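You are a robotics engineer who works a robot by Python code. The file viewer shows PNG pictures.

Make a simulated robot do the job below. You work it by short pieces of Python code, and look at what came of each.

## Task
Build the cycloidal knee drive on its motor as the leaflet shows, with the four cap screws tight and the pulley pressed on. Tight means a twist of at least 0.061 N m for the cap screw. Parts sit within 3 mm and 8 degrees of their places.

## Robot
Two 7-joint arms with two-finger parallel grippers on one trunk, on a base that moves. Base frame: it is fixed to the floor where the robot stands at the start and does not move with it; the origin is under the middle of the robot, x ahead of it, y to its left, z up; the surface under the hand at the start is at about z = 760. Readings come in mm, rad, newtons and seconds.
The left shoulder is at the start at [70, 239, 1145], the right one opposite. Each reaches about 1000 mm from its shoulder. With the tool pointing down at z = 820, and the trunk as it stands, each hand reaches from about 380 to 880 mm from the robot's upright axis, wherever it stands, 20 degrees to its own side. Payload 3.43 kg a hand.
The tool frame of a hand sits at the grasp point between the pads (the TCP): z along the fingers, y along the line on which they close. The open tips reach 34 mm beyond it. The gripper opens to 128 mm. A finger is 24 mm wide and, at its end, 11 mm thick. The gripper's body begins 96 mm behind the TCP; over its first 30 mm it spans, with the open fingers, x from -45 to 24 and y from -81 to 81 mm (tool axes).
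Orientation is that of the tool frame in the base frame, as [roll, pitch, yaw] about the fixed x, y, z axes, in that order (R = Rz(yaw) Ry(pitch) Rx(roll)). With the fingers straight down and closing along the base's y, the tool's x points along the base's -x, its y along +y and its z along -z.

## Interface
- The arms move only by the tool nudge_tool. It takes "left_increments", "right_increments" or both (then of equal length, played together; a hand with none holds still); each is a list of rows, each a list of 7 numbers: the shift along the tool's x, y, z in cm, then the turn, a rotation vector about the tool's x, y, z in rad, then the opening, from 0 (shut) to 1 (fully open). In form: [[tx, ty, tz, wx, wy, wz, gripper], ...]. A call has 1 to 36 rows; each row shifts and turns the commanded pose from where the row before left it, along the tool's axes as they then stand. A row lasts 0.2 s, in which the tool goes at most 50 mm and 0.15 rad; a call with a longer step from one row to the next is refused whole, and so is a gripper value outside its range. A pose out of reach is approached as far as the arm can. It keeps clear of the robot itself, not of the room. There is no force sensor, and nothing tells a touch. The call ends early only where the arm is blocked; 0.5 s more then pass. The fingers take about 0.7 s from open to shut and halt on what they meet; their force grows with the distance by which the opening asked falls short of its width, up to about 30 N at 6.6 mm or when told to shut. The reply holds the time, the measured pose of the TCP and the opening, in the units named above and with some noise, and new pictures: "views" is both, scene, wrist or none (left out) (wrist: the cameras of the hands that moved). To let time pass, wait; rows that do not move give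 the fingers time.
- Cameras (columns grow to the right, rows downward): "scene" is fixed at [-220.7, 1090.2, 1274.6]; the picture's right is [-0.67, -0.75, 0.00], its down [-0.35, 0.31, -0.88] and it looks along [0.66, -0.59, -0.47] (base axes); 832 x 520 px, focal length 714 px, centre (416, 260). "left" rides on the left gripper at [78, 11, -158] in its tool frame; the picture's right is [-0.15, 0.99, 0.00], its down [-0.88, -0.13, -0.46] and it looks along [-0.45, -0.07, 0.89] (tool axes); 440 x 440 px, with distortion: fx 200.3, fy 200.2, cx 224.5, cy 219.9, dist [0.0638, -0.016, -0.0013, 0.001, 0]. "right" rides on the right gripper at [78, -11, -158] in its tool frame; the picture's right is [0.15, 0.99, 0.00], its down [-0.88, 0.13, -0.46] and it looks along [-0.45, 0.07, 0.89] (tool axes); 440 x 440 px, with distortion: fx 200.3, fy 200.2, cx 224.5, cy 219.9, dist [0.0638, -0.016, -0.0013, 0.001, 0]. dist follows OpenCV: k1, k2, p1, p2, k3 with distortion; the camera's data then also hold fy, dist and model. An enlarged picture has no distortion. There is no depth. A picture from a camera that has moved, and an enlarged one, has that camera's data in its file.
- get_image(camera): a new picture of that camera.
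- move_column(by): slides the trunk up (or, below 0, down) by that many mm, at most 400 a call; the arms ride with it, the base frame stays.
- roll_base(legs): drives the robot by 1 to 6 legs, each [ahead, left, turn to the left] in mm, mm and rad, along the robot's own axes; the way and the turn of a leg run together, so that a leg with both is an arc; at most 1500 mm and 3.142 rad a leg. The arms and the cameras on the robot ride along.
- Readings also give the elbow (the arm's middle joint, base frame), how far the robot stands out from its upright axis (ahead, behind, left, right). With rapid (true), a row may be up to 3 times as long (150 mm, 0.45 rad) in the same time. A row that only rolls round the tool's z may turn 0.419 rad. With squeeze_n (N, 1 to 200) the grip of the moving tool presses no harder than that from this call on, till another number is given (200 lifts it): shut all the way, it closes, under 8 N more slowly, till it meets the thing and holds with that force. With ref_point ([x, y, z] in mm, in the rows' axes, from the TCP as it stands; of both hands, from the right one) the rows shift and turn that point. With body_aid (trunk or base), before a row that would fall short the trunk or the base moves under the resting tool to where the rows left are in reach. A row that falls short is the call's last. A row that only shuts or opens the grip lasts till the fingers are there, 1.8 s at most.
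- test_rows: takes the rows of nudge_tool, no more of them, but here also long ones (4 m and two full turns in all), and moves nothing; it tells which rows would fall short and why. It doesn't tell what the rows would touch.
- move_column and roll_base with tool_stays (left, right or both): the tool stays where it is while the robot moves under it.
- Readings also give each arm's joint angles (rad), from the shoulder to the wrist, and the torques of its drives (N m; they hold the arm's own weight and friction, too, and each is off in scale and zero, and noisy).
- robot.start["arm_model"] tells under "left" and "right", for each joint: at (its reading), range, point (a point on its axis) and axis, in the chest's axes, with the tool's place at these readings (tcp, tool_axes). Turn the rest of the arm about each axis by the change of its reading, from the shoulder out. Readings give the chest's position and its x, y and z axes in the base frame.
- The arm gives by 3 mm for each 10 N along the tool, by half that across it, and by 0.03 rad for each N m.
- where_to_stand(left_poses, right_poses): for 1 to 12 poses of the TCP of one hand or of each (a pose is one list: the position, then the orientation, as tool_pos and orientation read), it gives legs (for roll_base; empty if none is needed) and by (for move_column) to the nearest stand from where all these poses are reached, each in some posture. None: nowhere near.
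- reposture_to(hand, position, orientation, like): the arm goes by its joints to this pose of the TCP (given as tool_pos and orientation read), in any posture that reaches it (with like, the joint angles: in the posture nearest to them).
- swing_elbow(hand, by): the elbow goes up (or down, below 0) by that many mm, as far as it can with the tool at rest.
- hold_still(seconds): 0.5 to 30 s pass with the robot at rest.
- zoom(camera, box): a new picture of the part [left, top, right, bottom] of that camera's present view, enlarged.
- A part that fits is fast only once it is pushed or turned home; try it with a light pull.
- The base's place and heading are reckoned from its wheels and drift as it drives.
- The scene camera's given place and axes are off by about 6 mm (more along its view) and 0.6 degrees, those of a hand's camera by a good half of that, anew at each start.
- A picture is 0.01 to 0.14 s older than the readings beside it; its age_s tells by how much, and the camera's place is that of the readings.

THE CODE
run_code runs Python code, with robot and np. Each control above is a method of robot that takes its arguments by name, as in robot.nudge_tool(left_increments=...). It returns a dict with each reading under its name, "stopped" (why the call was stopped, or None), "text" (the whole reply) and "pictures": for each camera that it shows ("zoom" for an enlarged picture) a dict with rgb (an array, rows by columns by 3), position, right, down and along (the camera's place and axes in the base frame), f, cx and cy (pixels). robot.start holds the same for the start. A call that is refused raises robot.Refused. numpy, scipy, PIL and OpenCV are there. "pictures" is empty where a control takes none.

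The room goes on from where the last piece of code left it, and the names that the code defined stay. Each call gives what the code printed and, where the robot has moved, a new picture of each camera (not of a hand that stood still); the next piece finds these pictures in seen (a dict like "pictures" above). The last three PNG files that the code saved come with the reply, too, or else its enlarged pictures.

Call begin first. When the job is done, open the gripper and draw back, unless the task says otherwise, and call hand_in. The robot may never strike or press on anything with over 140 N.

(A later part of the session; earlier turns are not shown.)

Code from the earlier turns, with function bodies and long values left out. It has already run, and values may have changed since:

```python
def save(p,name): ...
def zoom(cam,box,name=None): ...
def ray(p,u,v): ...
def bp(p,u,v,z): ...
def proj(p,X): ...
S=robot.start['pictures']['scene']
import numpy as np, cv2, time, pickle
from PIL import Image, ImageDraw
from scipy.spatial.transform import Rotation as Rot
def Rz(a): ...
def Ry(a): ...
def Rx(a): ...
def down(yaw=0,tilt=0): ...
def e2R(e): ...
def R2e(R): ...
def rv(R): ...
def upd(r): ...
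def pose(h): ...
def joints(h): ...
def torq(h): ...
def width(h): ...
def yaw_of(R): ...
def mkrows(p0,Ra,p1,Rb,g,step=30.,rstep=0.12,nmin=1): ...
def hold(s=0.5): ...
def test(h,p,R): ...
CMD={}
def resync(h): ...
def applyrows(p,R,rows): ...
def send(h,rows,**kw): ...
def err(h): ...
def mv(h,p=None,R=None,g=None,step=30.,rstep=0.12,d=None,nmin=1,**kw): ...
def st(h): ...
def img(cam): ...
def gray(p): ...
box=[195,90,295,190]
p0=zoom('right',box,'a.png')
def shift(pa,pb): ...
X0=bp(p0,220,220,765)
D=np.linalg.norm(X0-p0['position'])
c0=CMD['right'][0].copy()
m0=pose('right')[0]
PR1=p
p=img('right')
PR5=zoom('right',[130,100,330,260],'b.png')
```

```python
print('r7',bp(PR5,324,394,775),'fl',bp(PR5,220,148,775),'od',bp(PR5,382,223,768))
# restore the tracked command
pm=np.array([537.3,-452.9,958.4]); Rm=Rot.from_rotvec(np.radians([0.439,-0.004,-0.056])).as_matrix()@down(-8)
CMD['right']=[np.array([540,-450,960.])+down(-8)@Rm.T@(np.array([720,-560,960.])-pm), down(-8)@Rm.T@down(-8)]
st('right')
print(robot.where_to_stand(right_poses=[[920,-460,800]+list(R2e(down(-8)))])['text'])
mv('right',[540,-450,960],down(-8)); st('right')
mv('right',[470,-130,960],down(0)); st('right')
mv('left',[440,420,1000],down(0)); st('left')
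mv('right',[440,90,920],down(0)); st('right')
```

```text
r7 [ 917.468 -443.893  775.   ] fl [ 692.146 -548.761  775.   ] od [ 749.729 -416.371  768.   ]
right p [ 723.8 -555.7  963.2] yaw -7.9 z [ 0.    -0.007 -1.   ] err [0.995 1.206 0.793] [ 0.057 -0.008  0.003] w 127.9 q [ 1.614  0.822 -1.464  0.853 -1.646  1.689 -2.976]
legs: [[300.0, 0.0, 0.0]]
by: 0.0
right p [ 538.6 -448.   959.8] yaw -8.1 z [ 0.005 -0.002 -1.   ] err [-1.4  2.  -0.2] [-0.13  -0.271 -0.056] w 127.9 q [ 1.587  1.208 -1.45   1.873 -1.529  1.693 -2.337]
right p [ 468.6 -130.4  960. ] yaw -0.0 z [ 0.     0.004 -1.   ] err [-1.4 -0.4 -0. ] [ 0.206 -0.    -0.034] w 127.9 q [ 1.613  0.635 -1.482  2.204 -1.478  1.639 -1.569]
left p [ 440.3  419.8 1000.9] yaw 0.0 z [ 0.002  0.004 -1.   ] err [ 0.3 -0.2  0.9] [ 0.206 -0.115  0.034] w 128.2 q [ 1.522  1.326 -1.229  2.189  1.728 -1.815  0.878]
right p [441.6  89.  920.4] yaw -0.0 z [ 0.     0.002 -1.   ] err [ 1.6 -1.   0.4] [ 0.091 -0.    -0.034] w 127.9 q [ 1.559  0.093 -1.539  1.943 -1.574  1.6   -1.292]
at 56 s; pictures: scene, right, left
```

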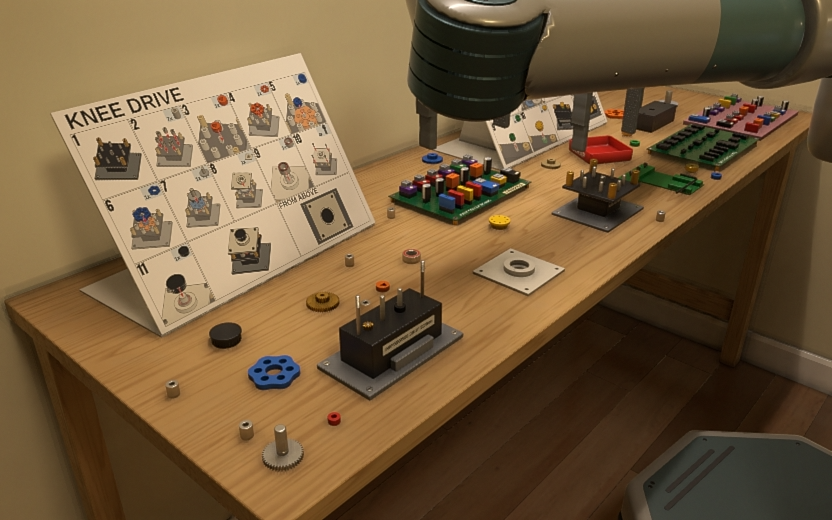

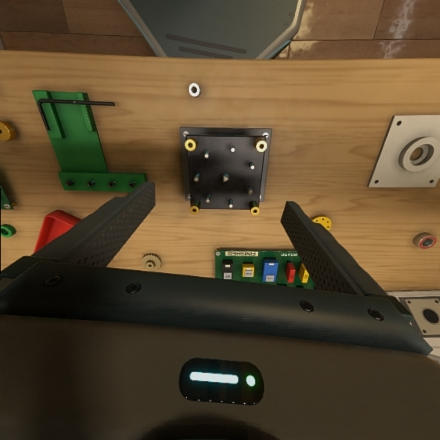

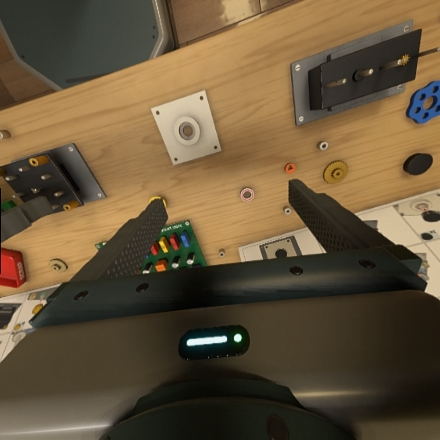

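```python
def zat(cam,X,half,name=None,base=None):
    # enlarged picture about the world point X; half = half width in native px
    p=base if base is not None else campred(cam)
    u,v=proj(p,X)[0]
    if cam=='scene':
        W,H=832,520; hx,hy=half*1.6,half
    else: W,H=440,440; hx=hy=half
    u=min(max(u,hx),W-hx); v=min(max(v,hy),H-hy)
    q=zoom(cam,[round(u-hx),round(v-hy),round(u-hx)+round(2*hx),round(v-hy)+round(2*hy)],name)
    if cam!='scene': q['cmd']=[CMD[cam][0].copy(),CMD[cam][1].copy()]; q['meas']=pose(cam); q['cam']=cam
    return q
HE={}
for h in ('left','right'):
    pp=robot.start['pictures'][h]; tp=np.array(robot.start[h+'_tool_pos']); tR=e2R(robot.start[h+'_orientation'])
    Rc=np.stack([pp['right'],pp['down'],pp['along']],1)
    print(h,tR.T@(pp['position']-tp)); print(tR.T@Rc)
    U,_,Vt=np.linalg.svd(tR.T@Rc)
    HE[h]=[np.array([78,11 if h=='left' else -11,-158.]),U@Vt]
def mkcam(pos,Rc,base=None,**kw):
    q=dict(base) if base else {}
    q.update(position=pos,right=Rc[:,0],down=Rc[:,1],along=Rc[:,2]); q.update(kw); return q
def campred(h,P=None):
    if h=='scene': return S
    p,R=P if P is not None else CMD[h]
    return mkcam(p+R@HE[h][0],R@HE[h][1],f=200.3,fy=200.2,cx=224.5,cy=219.9,dist=np.array([0.0638,-0.016,-0.0013,0.001,0]))
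mv('right',[450,90,890],down(0)); st('right')
M0=np.array([425,92,810.])
pa=zat('right',M0,55,'a.png'); pb=zat('right',M0,18,'b.png')
pc=zat('scene',M0,40,'c.png')
```

```text
left [  76.809   10.936 -157.976]
[[-0.146 -0.88  -0.452]
 [ 0.989 -0.131 -0.066]
 [-0.001 -0.456  0.89 ]]
right [  77.882  -11.476 -158.282]
[[ 0.148 -0.881 -0.45 ]
 [ 0.989  0.132  0.067]
 [ 0.    -0.455  0.891]]
right p [450.1  89.  890.6] yaw -0.0 z [-0.002  0.002 -1.   ] err [ 0.1 -1.   0.6] [ 0.091  0.115 -0.034] w 127.9 q [ 1.525  0.099 -1.571  1.922 -1.616  1.578 -1.319]
at 57 s; pictures: scene, right, a.png, b.png, c.png
```

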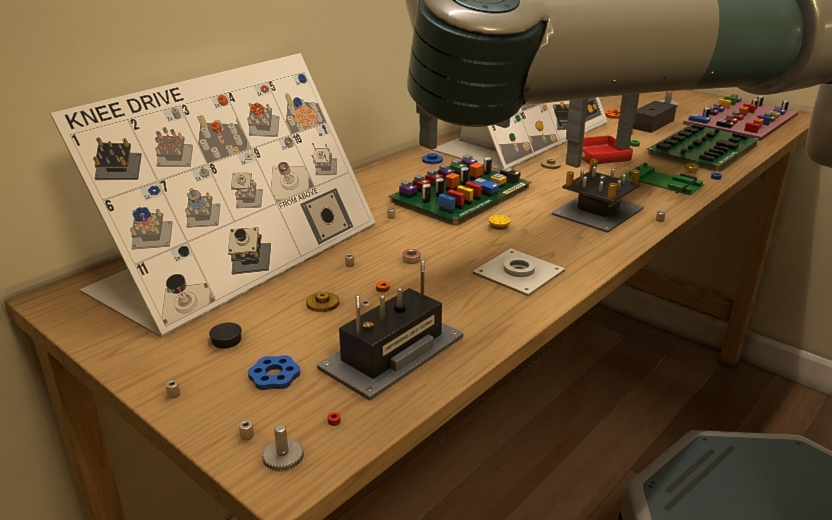

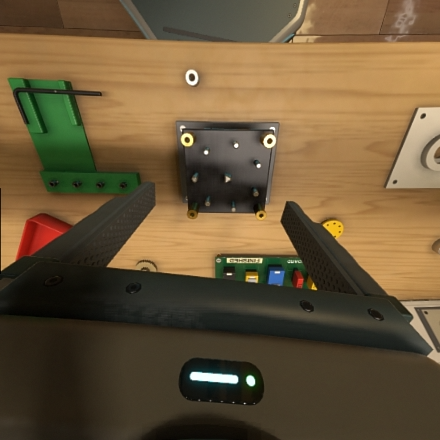

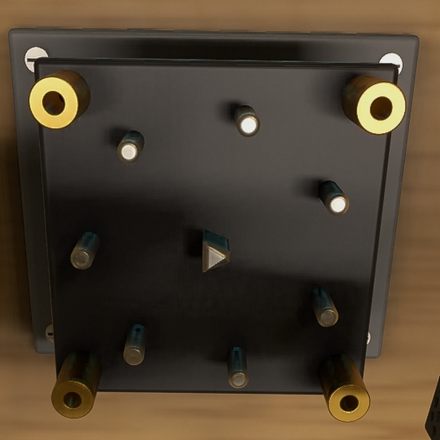

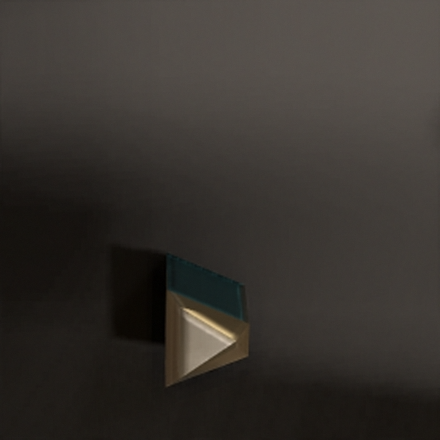

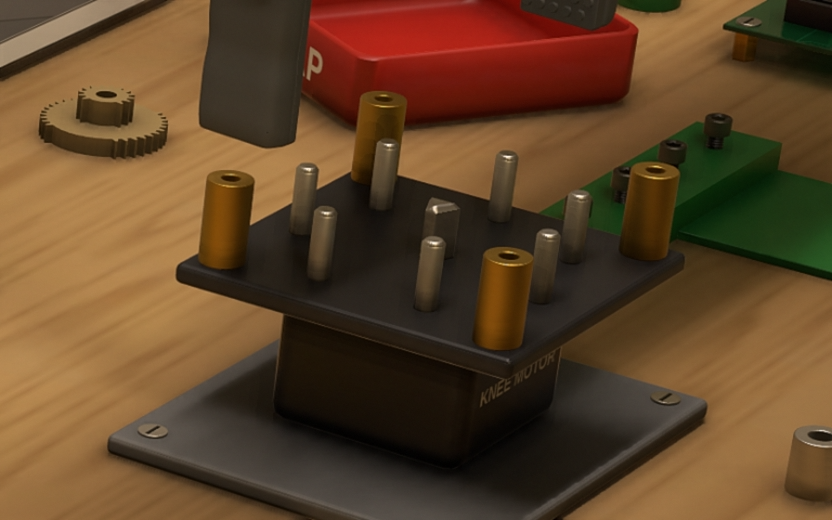

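```python
M0=np.array([437,88,815.])
VR=[]
def grab(h,X,R_mm=68):
    c=campred(h); D=(np.array(X)-c['position'])@c['along']
    return zat(h,X,max(36,R_mm*200/D))
for (dx,dy,z,yaw,tilt) in [(13,2,895,0,0),(60,0,895,0,0),(-10,0,895,0,0),(0,0,895,-45,0),(0,0,895,-90,0),(0,-40,900,-90,0),(0,0,895,-135,0),(0,0,900,-170,0),(0,0,930,-60,0),(0,0,895,40,0),(0,0,895,75,0),(0,30,930,60,0)]:
    mv('right',[M0[0]+dx,M0[1]+dy,z],down(yaw,tilt),rstep=0.14); hold(0.5)
    VR.append(grab('right',M0)); print(err('right'),joints('right'))
def sheet(ps,name,cols=4,scale=1.0):
    ims=[np.asarray(p['rgb'] if isinstance(p,dict) else p).astype(np.uint8) for p in ps]
    h=max(i.shape[0] for i in ims); w=max(i.shape[1] for i in ims); rows=(len(ims)+cols-1)//cols
    out=np.zeros((rows*h,min(cols,len(ims))*w,3),np.uint8)
    for k,i in enumerate(ims): out[(k//cols)*h:(k//cols)*h+i.shape[0],(k%cols)*w:(k%cols)*w+i.shape[1]]=i
    if scale!=1: out=cv2.resize(out,None,fx=scale,fy=scale,interpolation=cv2.INTER_CUBIC if scale>1 else cv2.INTER_AREA)
    Image.fromarray(out).save(name)
mv('right',[450,60,930],down(0),rstep=0.14)
sheet(VR,'a.png')
```

```text
(array([ 0.9, -1.9,  0.4]), array([ 0.206, -0.   , -0.034])) [ 1.531  0.099 -1.566  1.922 -1.609  1.581 -1.319]
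(array([ 2.2, -4.6, -1.2]), array([0.206, 0.057, 0.034])) [ 1.532  0.115 -1.564  1.792 -1.609  1.578 -1.464]
(array([-1.4, -3.5, -1.8]), array([0.206, 0.115, 0.034])) [ 1.525  0.096 -1.566  1.99  -1.614  1.585 -1.248]
(array([ 0.6, -1. , -0.2]), array([0.146, 0.098, 0.046])) [ 1.517  0.096 -1.55   1.955 -1.618  1.602 -0.501]
(array([ 0.3,  0. , -0.6]), array([ 0.172, -0.034,  0.069])) [ 1.501  0.093 -1.538  1.96  -1.63   1.62   0.291]
(array([ 1.3, -1.6,  0. ]), array([ 0.057, -0.149,  0.069])) [ 1.508  0.187 -1.527  2.044 -1.616  1.625  0.283]
(array([-0.5, -0.5,  0.6]), array([-0.065,  0.016,  0.321])) [ 1.503  0.091 -1.531  1.955 -1.623  1.627  1.073]
(array([-1.6, -1.1,  0.9]), array([ 0.043, -0.051, -0.031])) [ 1.499  0.091 -1.513  1.962 -1.623  1.644  1.693]
(array([-1. , -0.9, -0.8]), array([ 0.111, -0.306,  0.092])) [ 1.548  0.091 -1.48   1.963 -1.564  1.658 -0.225]
(array([ 2.3,  0.7, -1.1]), array([-0.144,  0.029,  0.141])) [ 1.51   0.089 -1.539  1.953 -1.62   1.618 -1.981]
(array([ 0.3, -0.3, -1. ]), array([ 0.024,  0.088, -0.08 ])) [ 1.518  0.091 -1.548  1.957 -1.614  1.606 -2.587]
(array([-0.4, -0.1, -1.4]), array([ 0.132, -0.115,  0.309])) [ 1.566  0.023 -1.501  1.89  -1.56   1.635 -2.327]
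at 84 s; pictures: scene, right, a.png
```

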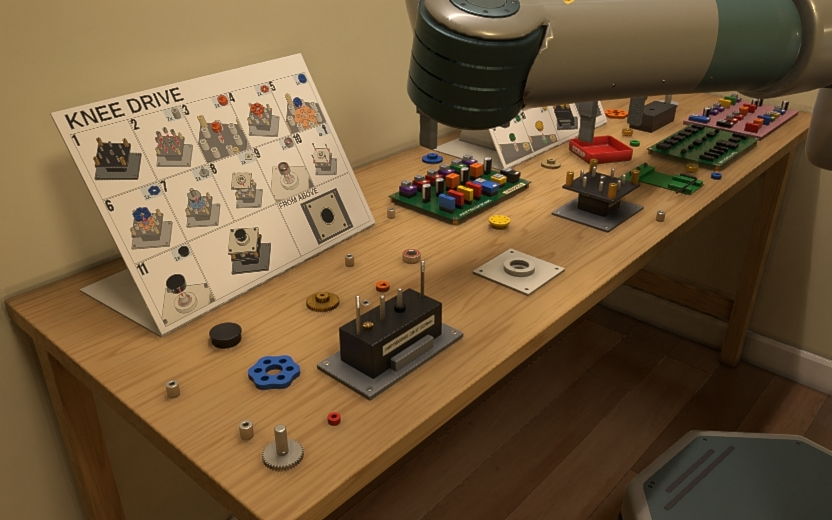

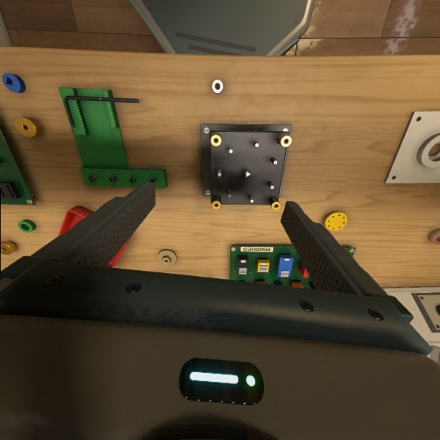

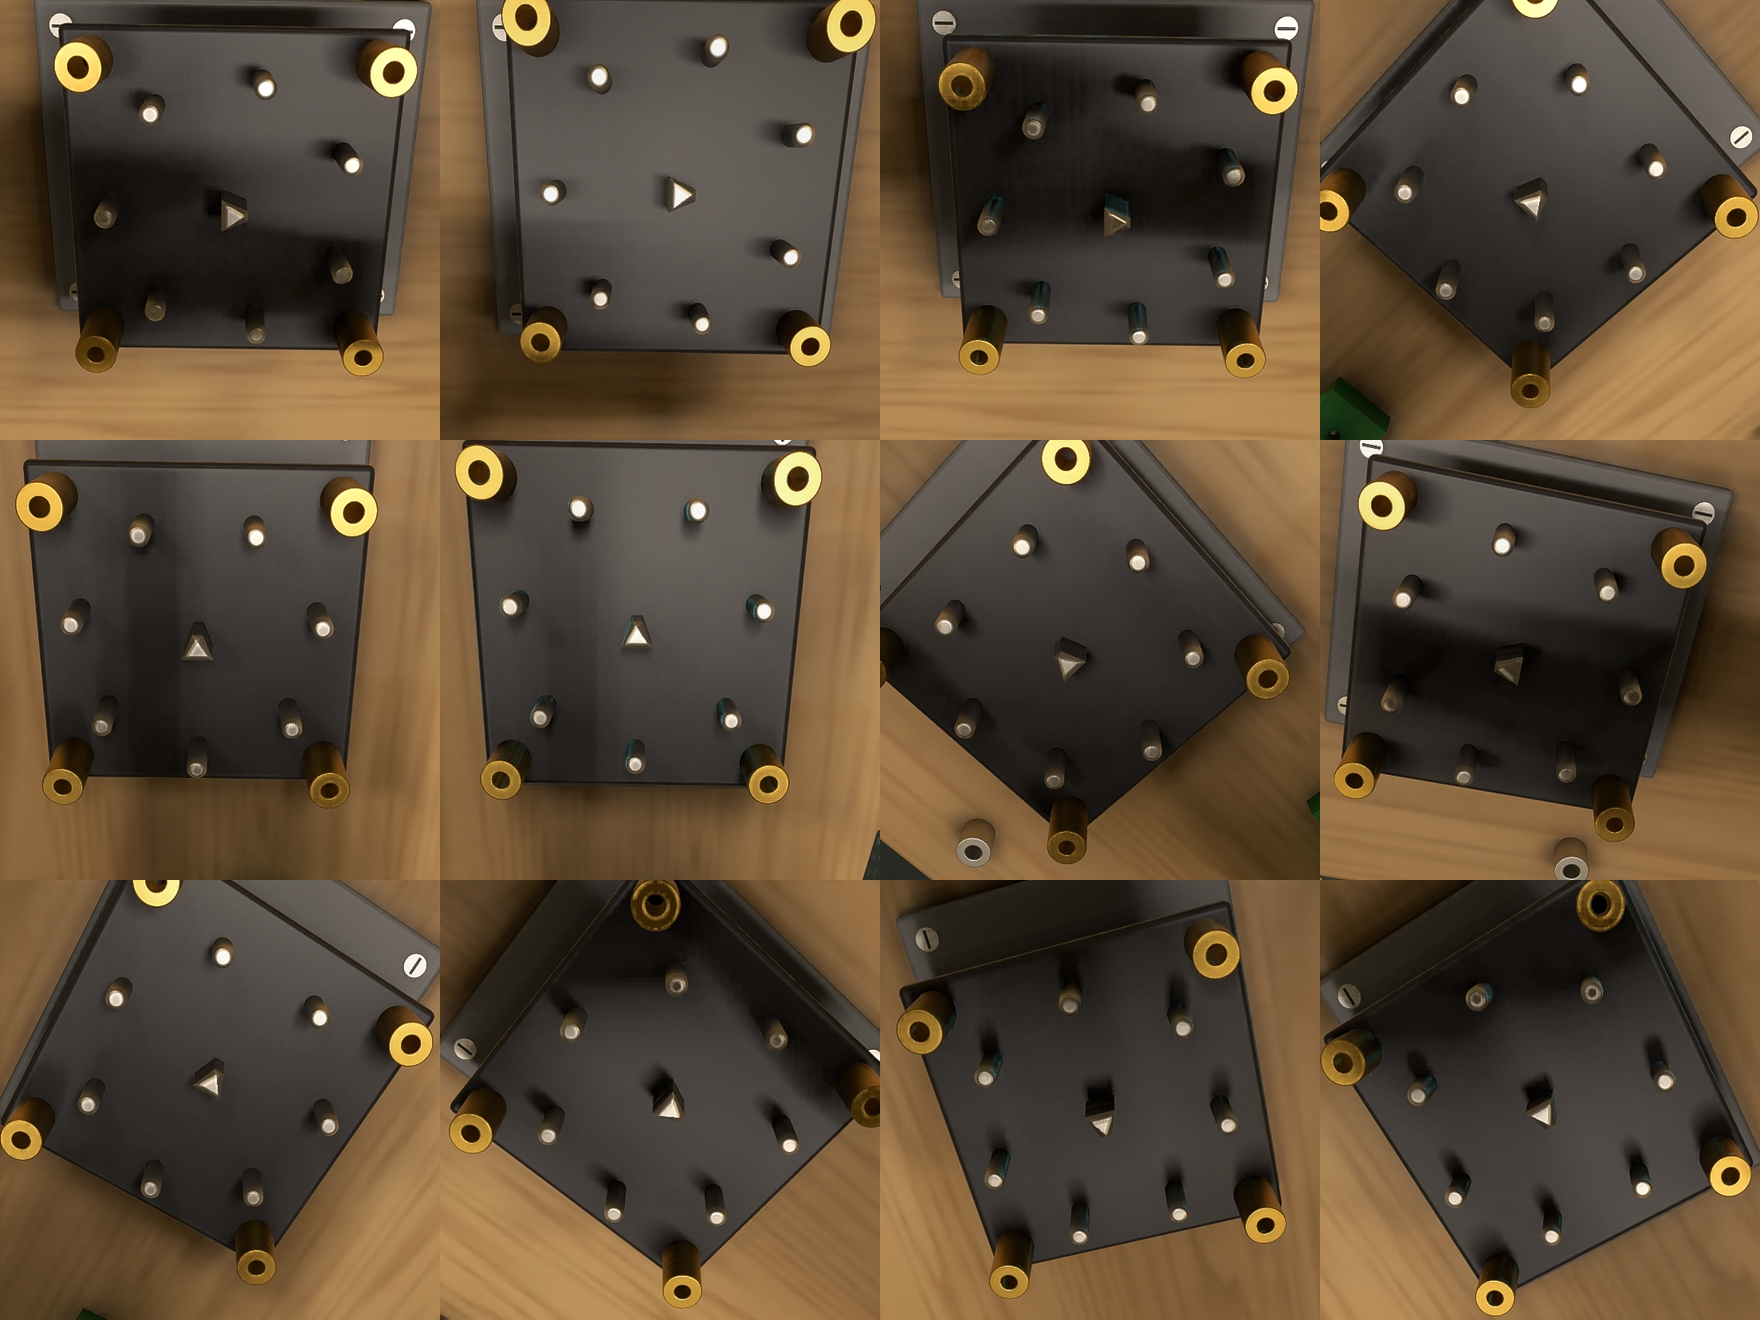

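```python
from scipy.optimize import least_squares
from scipy.ndimage import map_coordinates, gaussian_filter
def tri(obs):
    A=np.zeros((3,3)); b=np.zeros(3); rs=[]
    for p,u,v in obs:
        o,d=ray(p,u,v); P=np.eye(3)-np.outer(d,d); A+=P; b+=P@o; rs.append((o,P))
    X=np.linalg.solve(A,b); return X,[round(float(np.linalg.norm(P@(X-o))),2) for o,P in rs]
def cl(k,u,v): return (VR[k],u-440*(k%4),v-440*(k//4))
so={'--':[cl(0,77,67),cl(4,62,786),cl(7,1614,823),cl(10,1215,954),cl(1,526,17)],
    '-+':[cl(0,393,72),cl(4,38,506),cl(7,1354,779),cl(10,1265,1225),cl(1,851,23)],
    '+-':[cl(0,96,354),cl(4,329,791),cl(7,1684,565),cl(10,920,1031),cl(1,540,342)],
    '++':[cl(0,362,358),cl(4,353,512),cl(7,1381,505),cl(10,1009,1281),cl(1,810,346)]}
for k in so: print(k,tri(so[k]))
print('pin',tri([cl(0,104,216),cl(4,197,769),cl(7,1632,694),cl(10,1069,1000),cl(1,551,194)]))
print('pin',tri([cl(0,266,88),cl(4,70,624),cl(7,1464,773),cl(10,1229,1124),cl(1,718,47)]))
print('shaft',tri([cl(0,233,216),cl(4,199,649),cl(7,1510,668),cl(10,1102,1125),cl(1,681,194)]))
```

```text
-- (array([397.066,  45.646, 837.209]), [4.04, 4.42, 5.76, 5.31, 2.22])
-+ (array([386.371, 126.209, 836.158]), [3.95, 4.79, 5.59, 5.12, 2.13])
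+- (array([477.181,  55.928, 837.297]), [3.46, 3.99, 5.75, 4.41, 1.98])
++ (array([467.038, 136.521, 836.191]), [3.85, 4.42, 5.84, 4.43, 1.74])
pin (array([436.68 ,  54.366, 830.552]), [3.57, 4.08, 5.72, 4.83, 1.62])
pin (array([395.513,  94.623, 830.552]), [3.86, 4.64, 5.66, 4.63, 2.12])
shaft (array([432.044,  91.344, 827.737]), [3.81, 3.94, 5.38, 4.97, 2.22])
at 84 s; pictures: none, as the robot has not moved
```

```python
lib3=r'''
from scipy.optimize import least_squares
from scipy.ndimage import map_coordinates, gaussian_filter
def RV(w): return Rot.from_rotvec(w).as_matrix()
def camR(p): return np.stack([p['right'],p['down'],p['along']],1)
def recam(p,P,he):
    return mkcam(P[0]+P[1]@he[0],P[1]@he[1],base=p)
def circ(c,r,n=36,ax=None,a0=0,a1=360):
    t=np.radians(np.linspace(a0,a1,n,endpoint=(a1-a0<360)))
    if ax is None: e1=np.array([1.,0,0]); e2=np.array([0,1.,0])
    else:
        ax=np.array(ax,float); ax/=np.linalg.norm(ax); e1=np.cross([0,1.,0],ax) if abs(ax[1])<0.9 else np.cross([1.,0,0],ax); e1/=np.linalg.norm(e1); e2=np.cross(ax,e1)
    rad=np.outer(np.cos(t),e1)+np.outer(np.sin(t),e2); tan=np.outer(-np.sin(t),e1)+np.outer(np.cos(t),e2)
    return np.array(c,float)+r*rad, tan
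def seg(a,b,n=12):
    a=np.array(a,float); b=np.array(b,float); t=(np.arange(n)+0.5)/n; d=(b-a)/np.linalg.norm(b-a)
    return a+np.outer(t,b-a), np.tile(d,(n,1))
def sm(p,s=0.8):
    k='_sm%.1f'%s
    if k not in p:
        p[k]=gaussian_filter(np.sqrt(np.asarray(p['rgb'],np.float32)+4)*16,(s,s,0))
    return p[k]
def findedges(p,X,T,rng=4,thr=2.0,pol=0,s=0.8,near=True):
    # pol=+1: brighter on the side of n (n = outward for ccw circles seen from above)
    uv=proj(p,X); t=proj(p,X+T*0.05)-uv; t/=np.linalg.norm(t,axis=1)[:,None]+1e-12
    n=np.stack([-t[:,1],t[:,0]],1)
    im=sm(p,s); H,W=im.shape[:2]
    ss=np.arange(-rng-1,rng+1.01,0.25)
    prof=0
    for o in (-1,0,1):
        pts=uv[:,None,:]+n[:,None,:]*ss[None,:,None]+t[:,None,:]*o
        prof=prof+np.stack([map_coordinates(im[:,:,c],[pts[...,1]-PXO,pts[...,0]-PXO],order=1,mode='nearest') for c in range(3)],-1)/3
    g=(prof[:,8:]-prof[:,:-8])/2; s2=ss[4:-4]
    mag=np.sqrt((g**2).mean(-1))
    polv=np.broadcast_to(np.asarray(pol),(len(X),))[:,None]
    mag=np.where(polv*g.mean(-1)<0,0,mag)
    sc=mag*(np.exp(-0.5*(s2/(rng*0.9))**2) if near else 1)
    loc=np.zeros_like(mag,bool); loc[:,1:-1]=(mag[:,1:-1]>=mag[:,:-2])&(mag[:,1:-1]>=mag[:,2:])
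    sc=np.where(loc,sc,0)
    k=sc.argmax(1); i=np.arange(len(X)); m=mag[i,k]
    ok=(sc[i,k]>0)&(m>thr)&(uv[:,0]>3)&(uv[:,0]<W-3)&(uv[:,1]>3)&(uv[:,1]<H-3)
    k=np.clip(k,2,len(s2)-3); a,b,c=mag[i,k-2],mag[i,k],mag[i,k+2]
    off=s2[k]+np.clip(0.5*(a-c)/np.minimum(a-2*b+c,-1e-6),-1,1)*0.5
    return dict(uv=uv+n*off[:,None],n=n,ok=ok,m=m,off=off)
PXO=0.0
def eres(p,X,E): return (((proj(p,X)-E['uv'])*E['n']).sum(1))[E['ok']]
def draw(p,Xs=(),scale=2,Es=(),crop=None,gain=1.0,cols=None):
    im=np.clip(np.asarray(p['rgb'],np.float32)*gain,0,255).astype(np.uint8)
    im=cv2.resize(im,None,fx=scale,fy=scale,interpolation=cv2.INTER_CUBIC)
    for j,X in enumerate(Xs):
        col=(cols or [(0,255,0),(255,0,255),(0,255,255),(255,255,0),(255,60,60)])[j%5 if cols is None else j]
        for u,v in (proj(p,X)+0.5-PXO)*scale-0.5:
            if abs(u)<1e4 and abs(v)<1e4: cv2.circle(im,(int(u*16),int(v*16)),10,col,-1,cv2.LINE_AA,4)
    for E in Es:
        for u,v in (E['uv'][E['ok']]+0.5-PXO)*scale-0.5: cv2.circle(im,(int(u*16),int(v*16)),8,(255,0,0),-1,cv2.LINE_AA,4)
    if crop is not None:
        l,t,r,b=[int(c*scale) for c in crop]; im=im[max(t,0):b,max(l,0):r]
    return im
'''
open('lib3.py','w').write(lib3); exec(lib3)
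names=['--','-+','+-','++']; sg={'--':(-1,-1),'-+':(-1,1),'+-':(1,-1),'++':(1,1)}
def heof(x,h='right'): return [HE0[h][0]+x[:3],RV(x[3:6]/100)@HE0[h][1]]
import copy; HE0=copy.deepcopy(HE)
def res(x):
    he=heof(x[:6]); c=x[6:9]; th=x[9]; a=x[10]; out=[]
    for k in so:
        X=c+Rz(th)@np.array([sg[k][0]*a,sg[k][1]*a,0])
        for p,u,v in so[k]: out+=list(proj(recam(p,p['cmd'],he),X)[0]-[u,v])
    return np.r_[np.array(out)/4,x[:3]/4,x[3:6]/1.0]
s=least_squares(res,np.r_[np.zeros(6),432,91,837,7.5,40.7]); print(s.x,np.abs(s.fun).max()*4); x0=s.x
HE['right']=heof(x0[:6])
def model0(m):
    cx,cy,zs,th,a,Rp,zp,ro,ri,rp=m[:10]; Xs=[];Ts=[];pol=[]
    c=np.array([cx,cy,0])
    for k in names:
        C=c+Rz(th)@np.array([sg[k][0]*a,sg[k][1]*a,zs])
        for r,n,pl in ((ro,32,0),(ri,16,1)):
            X,T=circ(C,r,n); Xs.append(X);Ts.append(T); pol+=[pl]*n
    for k in range(7):
        C=c+Rz(th-90+m[10]+k*360/7)@np.array([Rp,0,zp]); X,T=circ(C,rp,12); Xs.append(X);Ts.append(T); pol+=[-1]*12
    return np.vstack(Xs),np.vstack(Ts),np.array(pol)
m=np.array([x0[6],x0[7],x0[8],x0[9],x0[10],37,x0[8]-6.3,6.5,2.7,2.0,0])
sheet([draw(recam(p,p['cmd'],HE['right']),[model0(m)[0]],1) for p in VR],'a.png')
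```

```text
[ -2.903   2.301   0.     -0.118  -0.601  -1.322 433.613  93.086 845.925   8.366  38.784] 5.289823070052273
at 84 s; pictures: a.png
```

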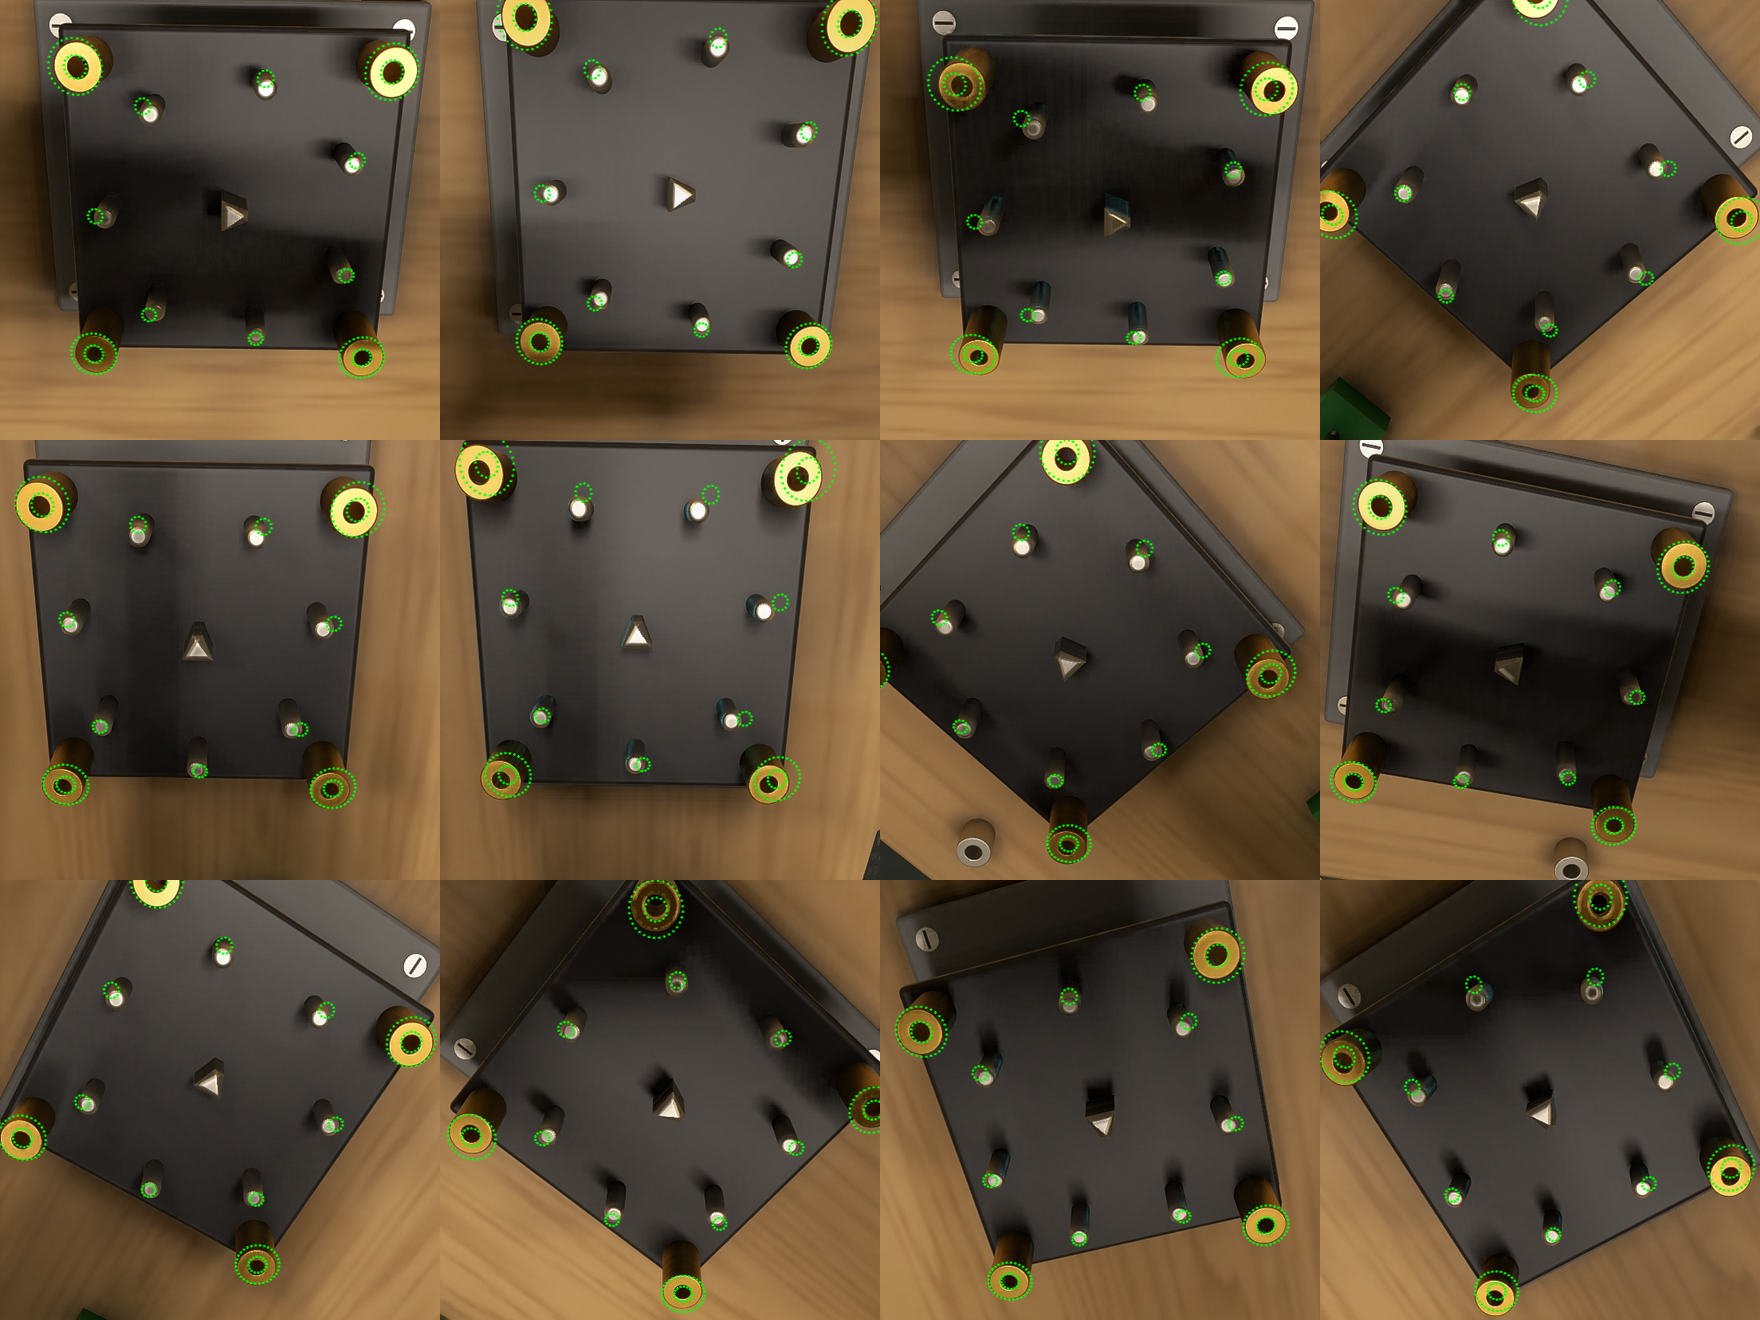

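```python
CL={0:([(77,67),(393,72),(96,354),(362,358)],[(150,114),(266,88),(352,165),(343,271),(256,334),(155,312),(104,216)]),
1:([(526,17),(851,23),(540,342),(810,346)],[(599,77),(718,47),(804,134),(791,257),(702,324),(601,299),(551,194)]),
2:([(961,86),(1274,91),(979,356),(1245,359)],[(1034,127),(1148,102),(1234,174),(1225,279),(1139,337),(1038,315),(988,224)]),
3:([(1329,211),(1736,218),(1530,389)],[(1462,96),(1579,84),(1657,168),(1636,272),(1544,320),(1446,286),(1404,191)]),
4:([(38,506),(353,512),(62,786),(329,791)],[(138,536),(256,537),(324,628),(293,729),(197,769),(101,724),(70,624)]),
5:([(479,472),(798,478),(501,779),(768,784)],[(579,509),(698,511),(764,610),(731,720),(635,763),(540,717),(510,606)]),
6:([(1066,458),(1267,679),(1066,847)],[(1022,547),(1138,563),(1193,658),(1152,749),(1054,776),(966,725),(945,624)]),
7:([(1381,505),(1684,565),(1354,779),(1614,823)],[(1503,546),(1608,592),(1632,694),(1566,769),(1464,773),(1391,702),(1403,599)]),
8:([(410,1044),(21,1140),(256,1267)],[(223,957),(320,1017),(329,1125),(253,1195),(150,1188),(88,1104),(116,999)]),
9:([(656,903),(470,1133),(682,1291)],[(677,985),(778,1040),(790,1145),(717,1217),(614,1213),(548,1135),(571,1031)]),
10:([(1215,954),(920,1031),(1009,1281),(1265,1225)],[(1069,1000),(1183,1027),(1229,1124),(1179,1213),(1079,1236),(995,1176),(985,1078)]),
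11:([(1600,904),(1343,1063),(1495,1296),(1730,1175)],[(1477,998),(1591,992),(1666,1081),(1643,1188),(1552,1236),(1455,1198),(1417,1096)])}
def centers(m):
    cx,cy,zs,th,a,Rp,zp=m[:7]; c=np.array([cx,cy,0])
    return np.array([c+Rz(th)@np.array([sg[k][0]*a,sg[k][1]*a,zs]) for k in names]+[c+Rz(th-90+m[10]+k*360/7)@np.array([Rp,0,zp]) for k in range(7)])
def prior(p):
    pc,Rc=p['cmd']; pm,Rm=p['meas']
    return [(pc+pm)/2, RV(rv(Rm@Rc.T)/2)@Rc]
def pert(P,d): return [P[0]+d[:3],RV(np.radians(d[3:6]))@P[1]]
for k,p in enumerate(VR):
    uv=proj(recam(p,p['cmd'],HE['right']),centers(m)); obs=[]
    for grp,off,n in ((0,0,4),(1,4,7)):
        for u,v in CL[k][grp]:
            q=np.array([u-440*(k%4),v-440*(k//4)]); j=off+np.linalg.norm(uv[off:off+n]-q,axis=1).argmin(); obs.append((j,q))
    p['obs']=obs
def res(x):
    he=heof(x[:6]); mm=x[6:17]; out=[x[:3]/4,x[3:6]/0.7,(mm[7:10]-[6,2.5,2])]
    C=centers(mm)
    for k,p in enumerate(VR):
        d=x[17+6*k:23+6*k]; cam=recam(p,pert(prior(p),d),he)
        out.append((proj(cam,C[[j for j,q in p['obs']]])-np.array([q for j,q in p['obs']])).ravel()/0.5)
        out.append(d/np.array([0.8,0.8,0.8,0.12,0.12,0.12]))
    return np.concatenate(out)
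s=least_squares(res,np.r_[x0[:6],m,np.zeros(72)]); x1=s.x; print(x1[:6]); print(x1[6:17]); print(x1[17:].reshape(-1,6)); print(np.sqrt(np.mean(s.fun**2)))
print(np.sqrt(np.diag(np.linalg.inv(s.jac.T@s.jac)))[:17])
m=x1[6:17].copy(); HE['right']=heof(x1[:6]); m[7:10]=[5.9,2.4,1.7]
for k,p in enumerate(VR): p['d']=x1[17+6*k:23+6*k]
sheet([draw(recam(p,pert(prior(p),p['d']),HE['right']),[model0(m)[0]],2) for p in VR[:2]],'a.png')
```

```text
[ 0.464  4.428 -0.282  0.416 -0.882  0.11 ]
[433.013  92.737 840.082   7.538  39.89   35.944 834.528   6.      2.5     2.      0.016]
[[-0.144 -0.625 -0.227  0.042  0.076 -0.045]
 [ 0.58   0.061 -0.072  0.013  0.029 -0.06 ]
 [ 0.567 -0.891 -0.589  0.014  0.099 -0.068]
 [ 0.678  0.149  0.985 -0.12  -0.106  0.076]
 [ 0.057 -0.51  -0.596  0.011  0.086 -0.015]
 [-0.011  0.638  0.591  0.04  -0.003  0.04 ]
 [ 0.881  0.539  0.794  0.038  0.148  0.122]
 [-0.539  0.39   0.417 -0.142  0.157  0.014]
 [-0.346 -0.015  0.417  0.03  -0.055 -0.023]
 [-0.388  0.353 -0.768  0.032 -0.001  0.067]
 [-0.692  0.696 -0.58  -0.146 -0.059 -0.099]
 [-0.644 -0.785 -0.373 -0.     0.025 -0.018]]
1.2730735818377799
[0.778 0.601 3.997 0.166 0.158 0.594 0.26  0.259 4.526 0.342 0.385 0.347 4.551 1.    1.    1.    0.033]
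at 84 s; pictures: a.png
```

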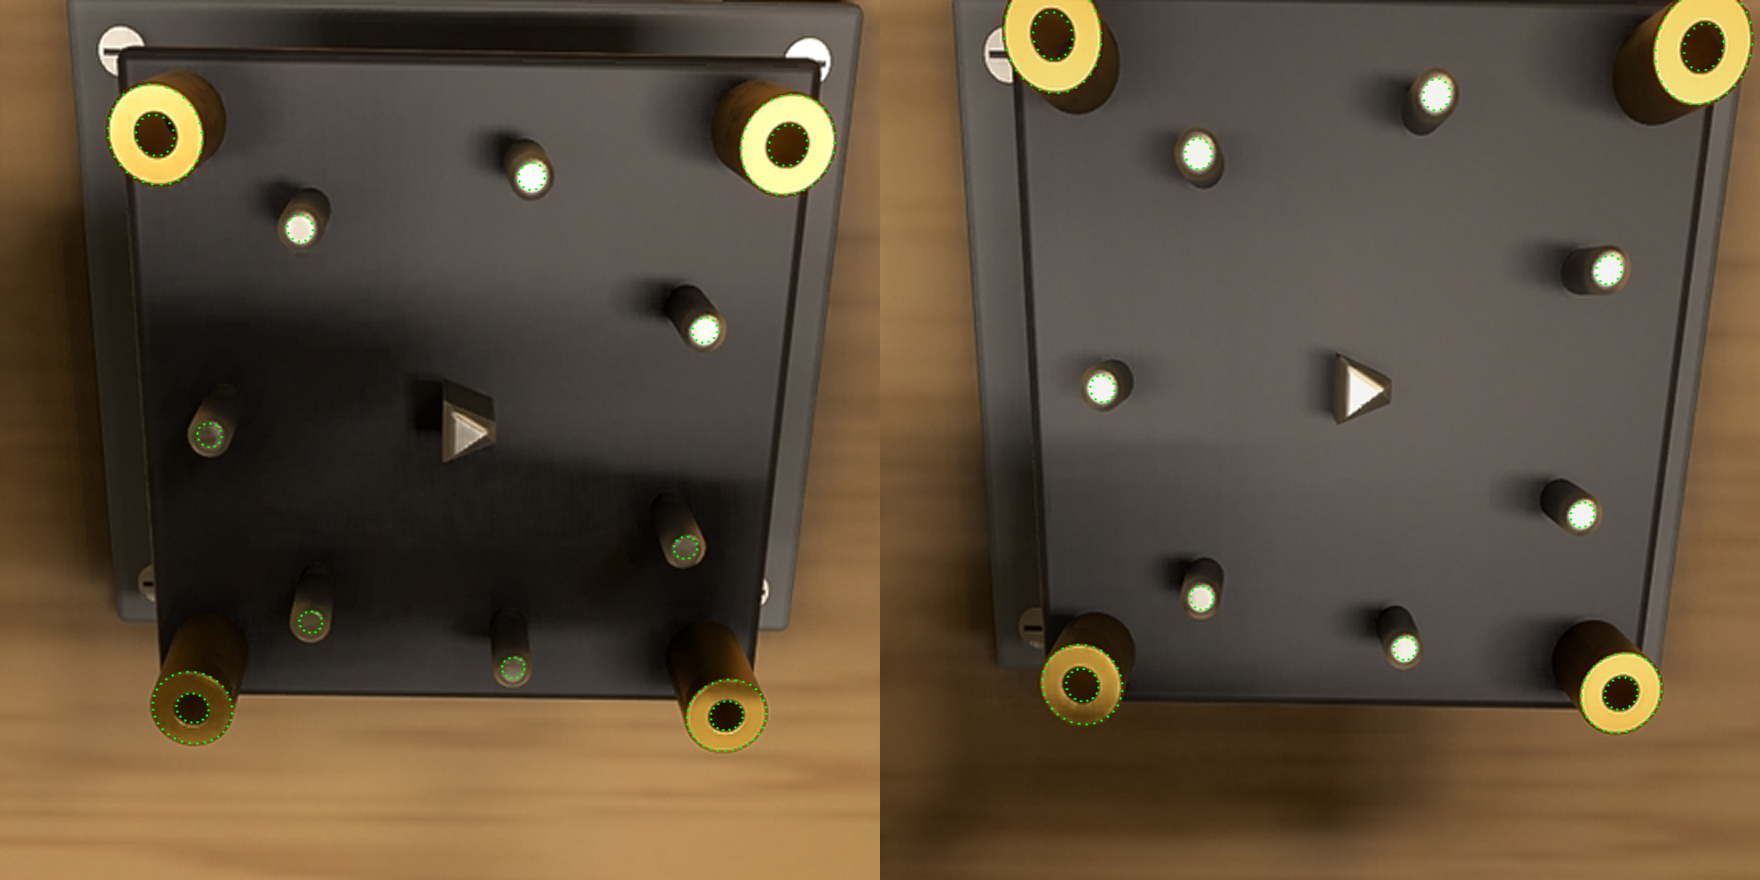

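```python
MC=np.array([433,92.7,835.])
VR2=[]
def Rtilt(yaw,ax,ang): return RV(np.radians(ang)*np.array(ax,float))@down(yaw)
for (yaw,ax,ang,dist) in [(0,(1,0,0),28,75),(0,(0,1,0),-22,80),(0,(1,0,0),-20,80),(-90,(1,0,0),30,80),(-90,(0,1,0),-25,80),(-90,(1,0,0),-18,80),(-57,(1,0,0),0,150)]:
    R=Rtilt(yaw,ax,ang); p=MC-R[:,2]*dist+np.array([0,0,15 if abs(ang)>0 else 0])
    rows=mkrows(*CMD['right'],p,R,1.0,30,0.14); t=robot.test_rows(right_increments=rows)['text']
    if not t.startswith('every'): print('skip',yaw,ax,ang,t); continue
    send('right',rows); hold(0.5); VR2.append(grab('right',MC,75)); print(err('right'),joints('right'))
mv('right',[470,-130,960],down(0),rstep=0.14)
sheet([draw(recam(p,prior(p),HE['right']),[model0(m)[0]],1) for p in VR2],'a.png')
```

```text
(array([-0.5  ,  0.01 , -2.221]), array([-0.235, -0.057, -0.034])) [ 1.365  0.421 -1.389  2.231 -1.77   1.288 -1.353]
(array([ 0.469, -0.2  ,  0.325]), array([ 0.138, -0.403,  0.09 ])) [ 1.625 -0.037 -1.627  2.22  -1.871  1.738 -0.897]
(array([ 0.5  , -0.062,  1.225]), array([ 0.027, -0.344, -0.091])) [ 1.707 -0.175 -1.693  1.674 -1.37   1.751 -1.306]
(array([ 1.6  ,  0.3  , -1.582]), array([ 0.023, -0.029,  0.109])) [ 1.506  0.468 -1.553  2.241 -1.74   1.084  0.225]
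(array([ 0.309, -0.2  , -0.005]), array([ 0.115, -0.301,  0.126])) [ 1.758 -0.073 -1.726  2.248 -1.859  1.625  0.763]
(array([-1.2  , -1.321, -0.185]), array([ 0.296, -0.196,  0.132])) [ 1.705 -0.148 -1.677  1.709 -1.381  1.726  0.271]
(array([-1.2,  0.9,  1.9]), array([ 0.256, -0.079,  0.128])) [ 1.695  0.077 -1.475  1.937 -1.422  1.62  -0.281]
at 103 s; pictures: scene, right, a.png
```

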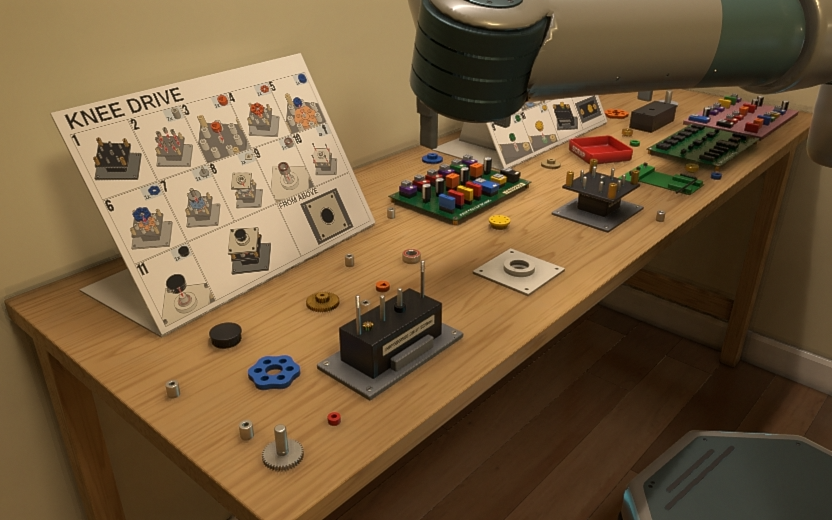

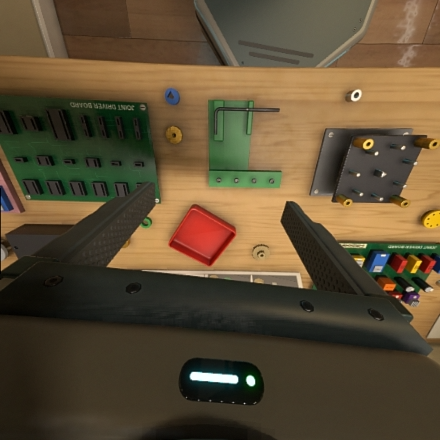

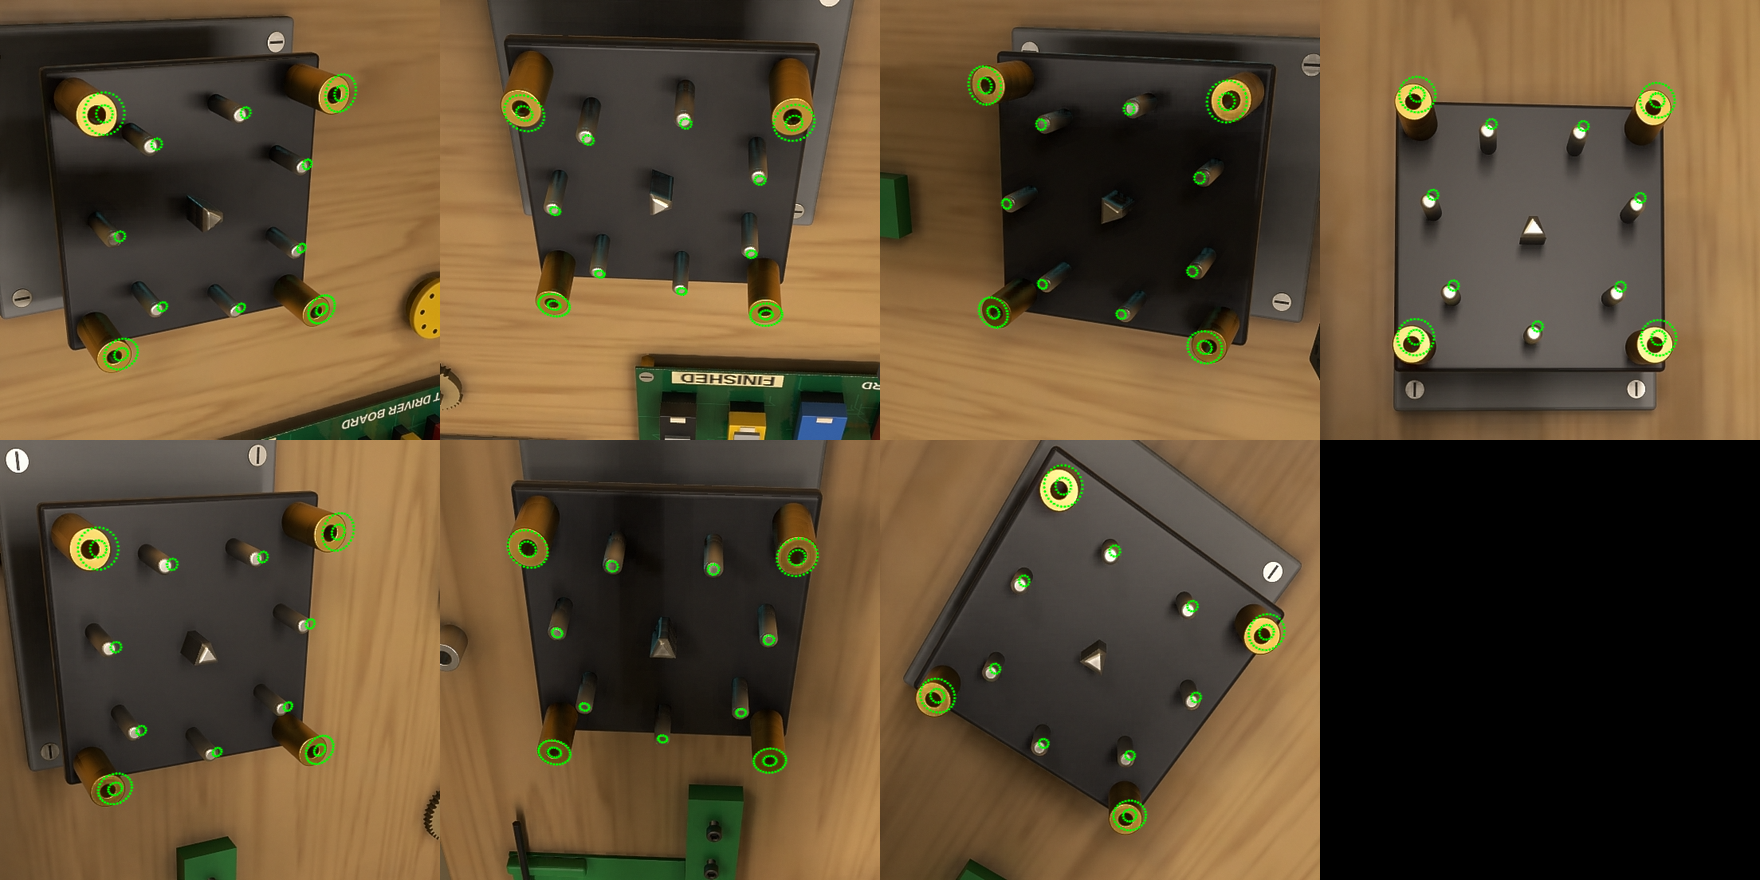

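```python
mv('right',[470,-260,960],down(0))
mv('left',[445,200,930],down(0))
VL=[]
for (yaw,ax,ang,dist) in [(0,(1,0,0),0,65),(-57,(1,0,0),0,65),(-90,(1,0,0),0,65),(-57,(1,0,0),-28,80),(-57,(0,1,0),-22,80),(-57,(1,0,0),20,80),(45,(1,0,0),0,70),(90,(1,0,0),0,70),(135,(1,0,0),0,70),(170,(1,0,0),0,100),(90,(1,0,0),-30,80),(0,(1,0,0),0,130)]:
    R=Rtilt(yaw,ax,ang); p=MC-R[:,2]*dist+np.array([0,0,15 if abs(ang)>0 else 0])
    rows=mkrows(*CMD['left'],p,R,1.0,30,0.14); t=robot.test_rows(left_increments=rows)['text']
    if not t.startswith('every'): print('skip',yaw,ax,ang,t); continue
    send('left',rows); hold(0.5); VL.append(grab('left',MC,75)); print(err('left'),joints('left'))
sheet([draw(recam(p,prior(p),HE['left']),[model0(m)[0]],1) for p in VL],'a.png')
```

```text
(array([ 0.6, -1.8,  0.6]), array([0.206, 0.   , 0.034])) [ 1.408  0.52  -1.403  2.278  1.513 -1.731  1.742]
(array([ 0.4,  0.2, -0.1]), array([ 0.194,  0.017, -0.101])) [ 1.452  0.525 -1.424  2.281  1.546 -1.709  0.749]
(array([-1.9, -0.7, -0.6]), array([0.458, 0.034, 0.069])) [ 1.454  0.525 -1.428  2.281  1.546 -1.707  0.178]
(array([0.8  , 1.942, 0.964]), array([ 0.274, -0.209,  0.144])) [ 1.243  0.92  -1.213  2.37   1.571 -1.297  0.412]
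skip -57 (0, 1, 0) -22 left hand would fall short: row 3, 4, 5 (row 3: joint 4 at its end (1 is at the shoulder); short by 6.0 mm and 0.07 rad; the last pose is in reach with the trunk moved by -150.0 mm; with body_aid the robot looks for a place from which the rows are in reach)
(array([0.6  , 1.962, 1.825]), array([ 0.14 , -0.296, -0.012])) [ 1.688  0.258 -1.669  2.119  1.724 -1.794  0.864]
(array([0. , 0.1, 2.1]), array([0.146, 0.065, 0.069])) [ 1.684  0.524 -1.712  2.279  1.59  -1.445  2.534]
(array([ 1.4, -2. ,  2.9]), array([ 0.291,  0.316, -1.787])) [ 2.377  0.098 -2.56   2.274  1.998 -0.508  3.016]
skip 135 (1, 0, 0) 0 left hand would fall short: row 1, 2, 3, 4, 5, 6 (row 1: joint 3, 7 at its end (1 is at the shoulder); short by 1.0 mm and 0.105 rad; another posture of the arm reaches the last pose; with body_aid the robot looks for a place from which the rows are in reach)
skip 170 (1, 0, 0) 0 left hand would fall short: row 1, 2, 3, 4, 5, 6, 7, 8, 9, 10 (row 1: joint 3, 7 at its end (1 is at the shoulder); short by 2.0 mm and 0.122 rad; another posture of the arm reaches the last pose; with body_aid the robot looks for a place from which the rows are in reach)
(array([2.7  , 1.4  , 2.018]), array([ 0.267,  0.225, -1.69 ])) [ 2.213  0.74  -2.475  2.347  1.892 -0.457  2.709]
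(array([ 2.4, -1.4,  0.5]), array([ 0.558,  0.449, -2.041])) [ 2.115  0.454 -2.018  2.253  1.862 -1.143  1.59 ]
at 130 s; pictures: scene, right, left, a.png
```

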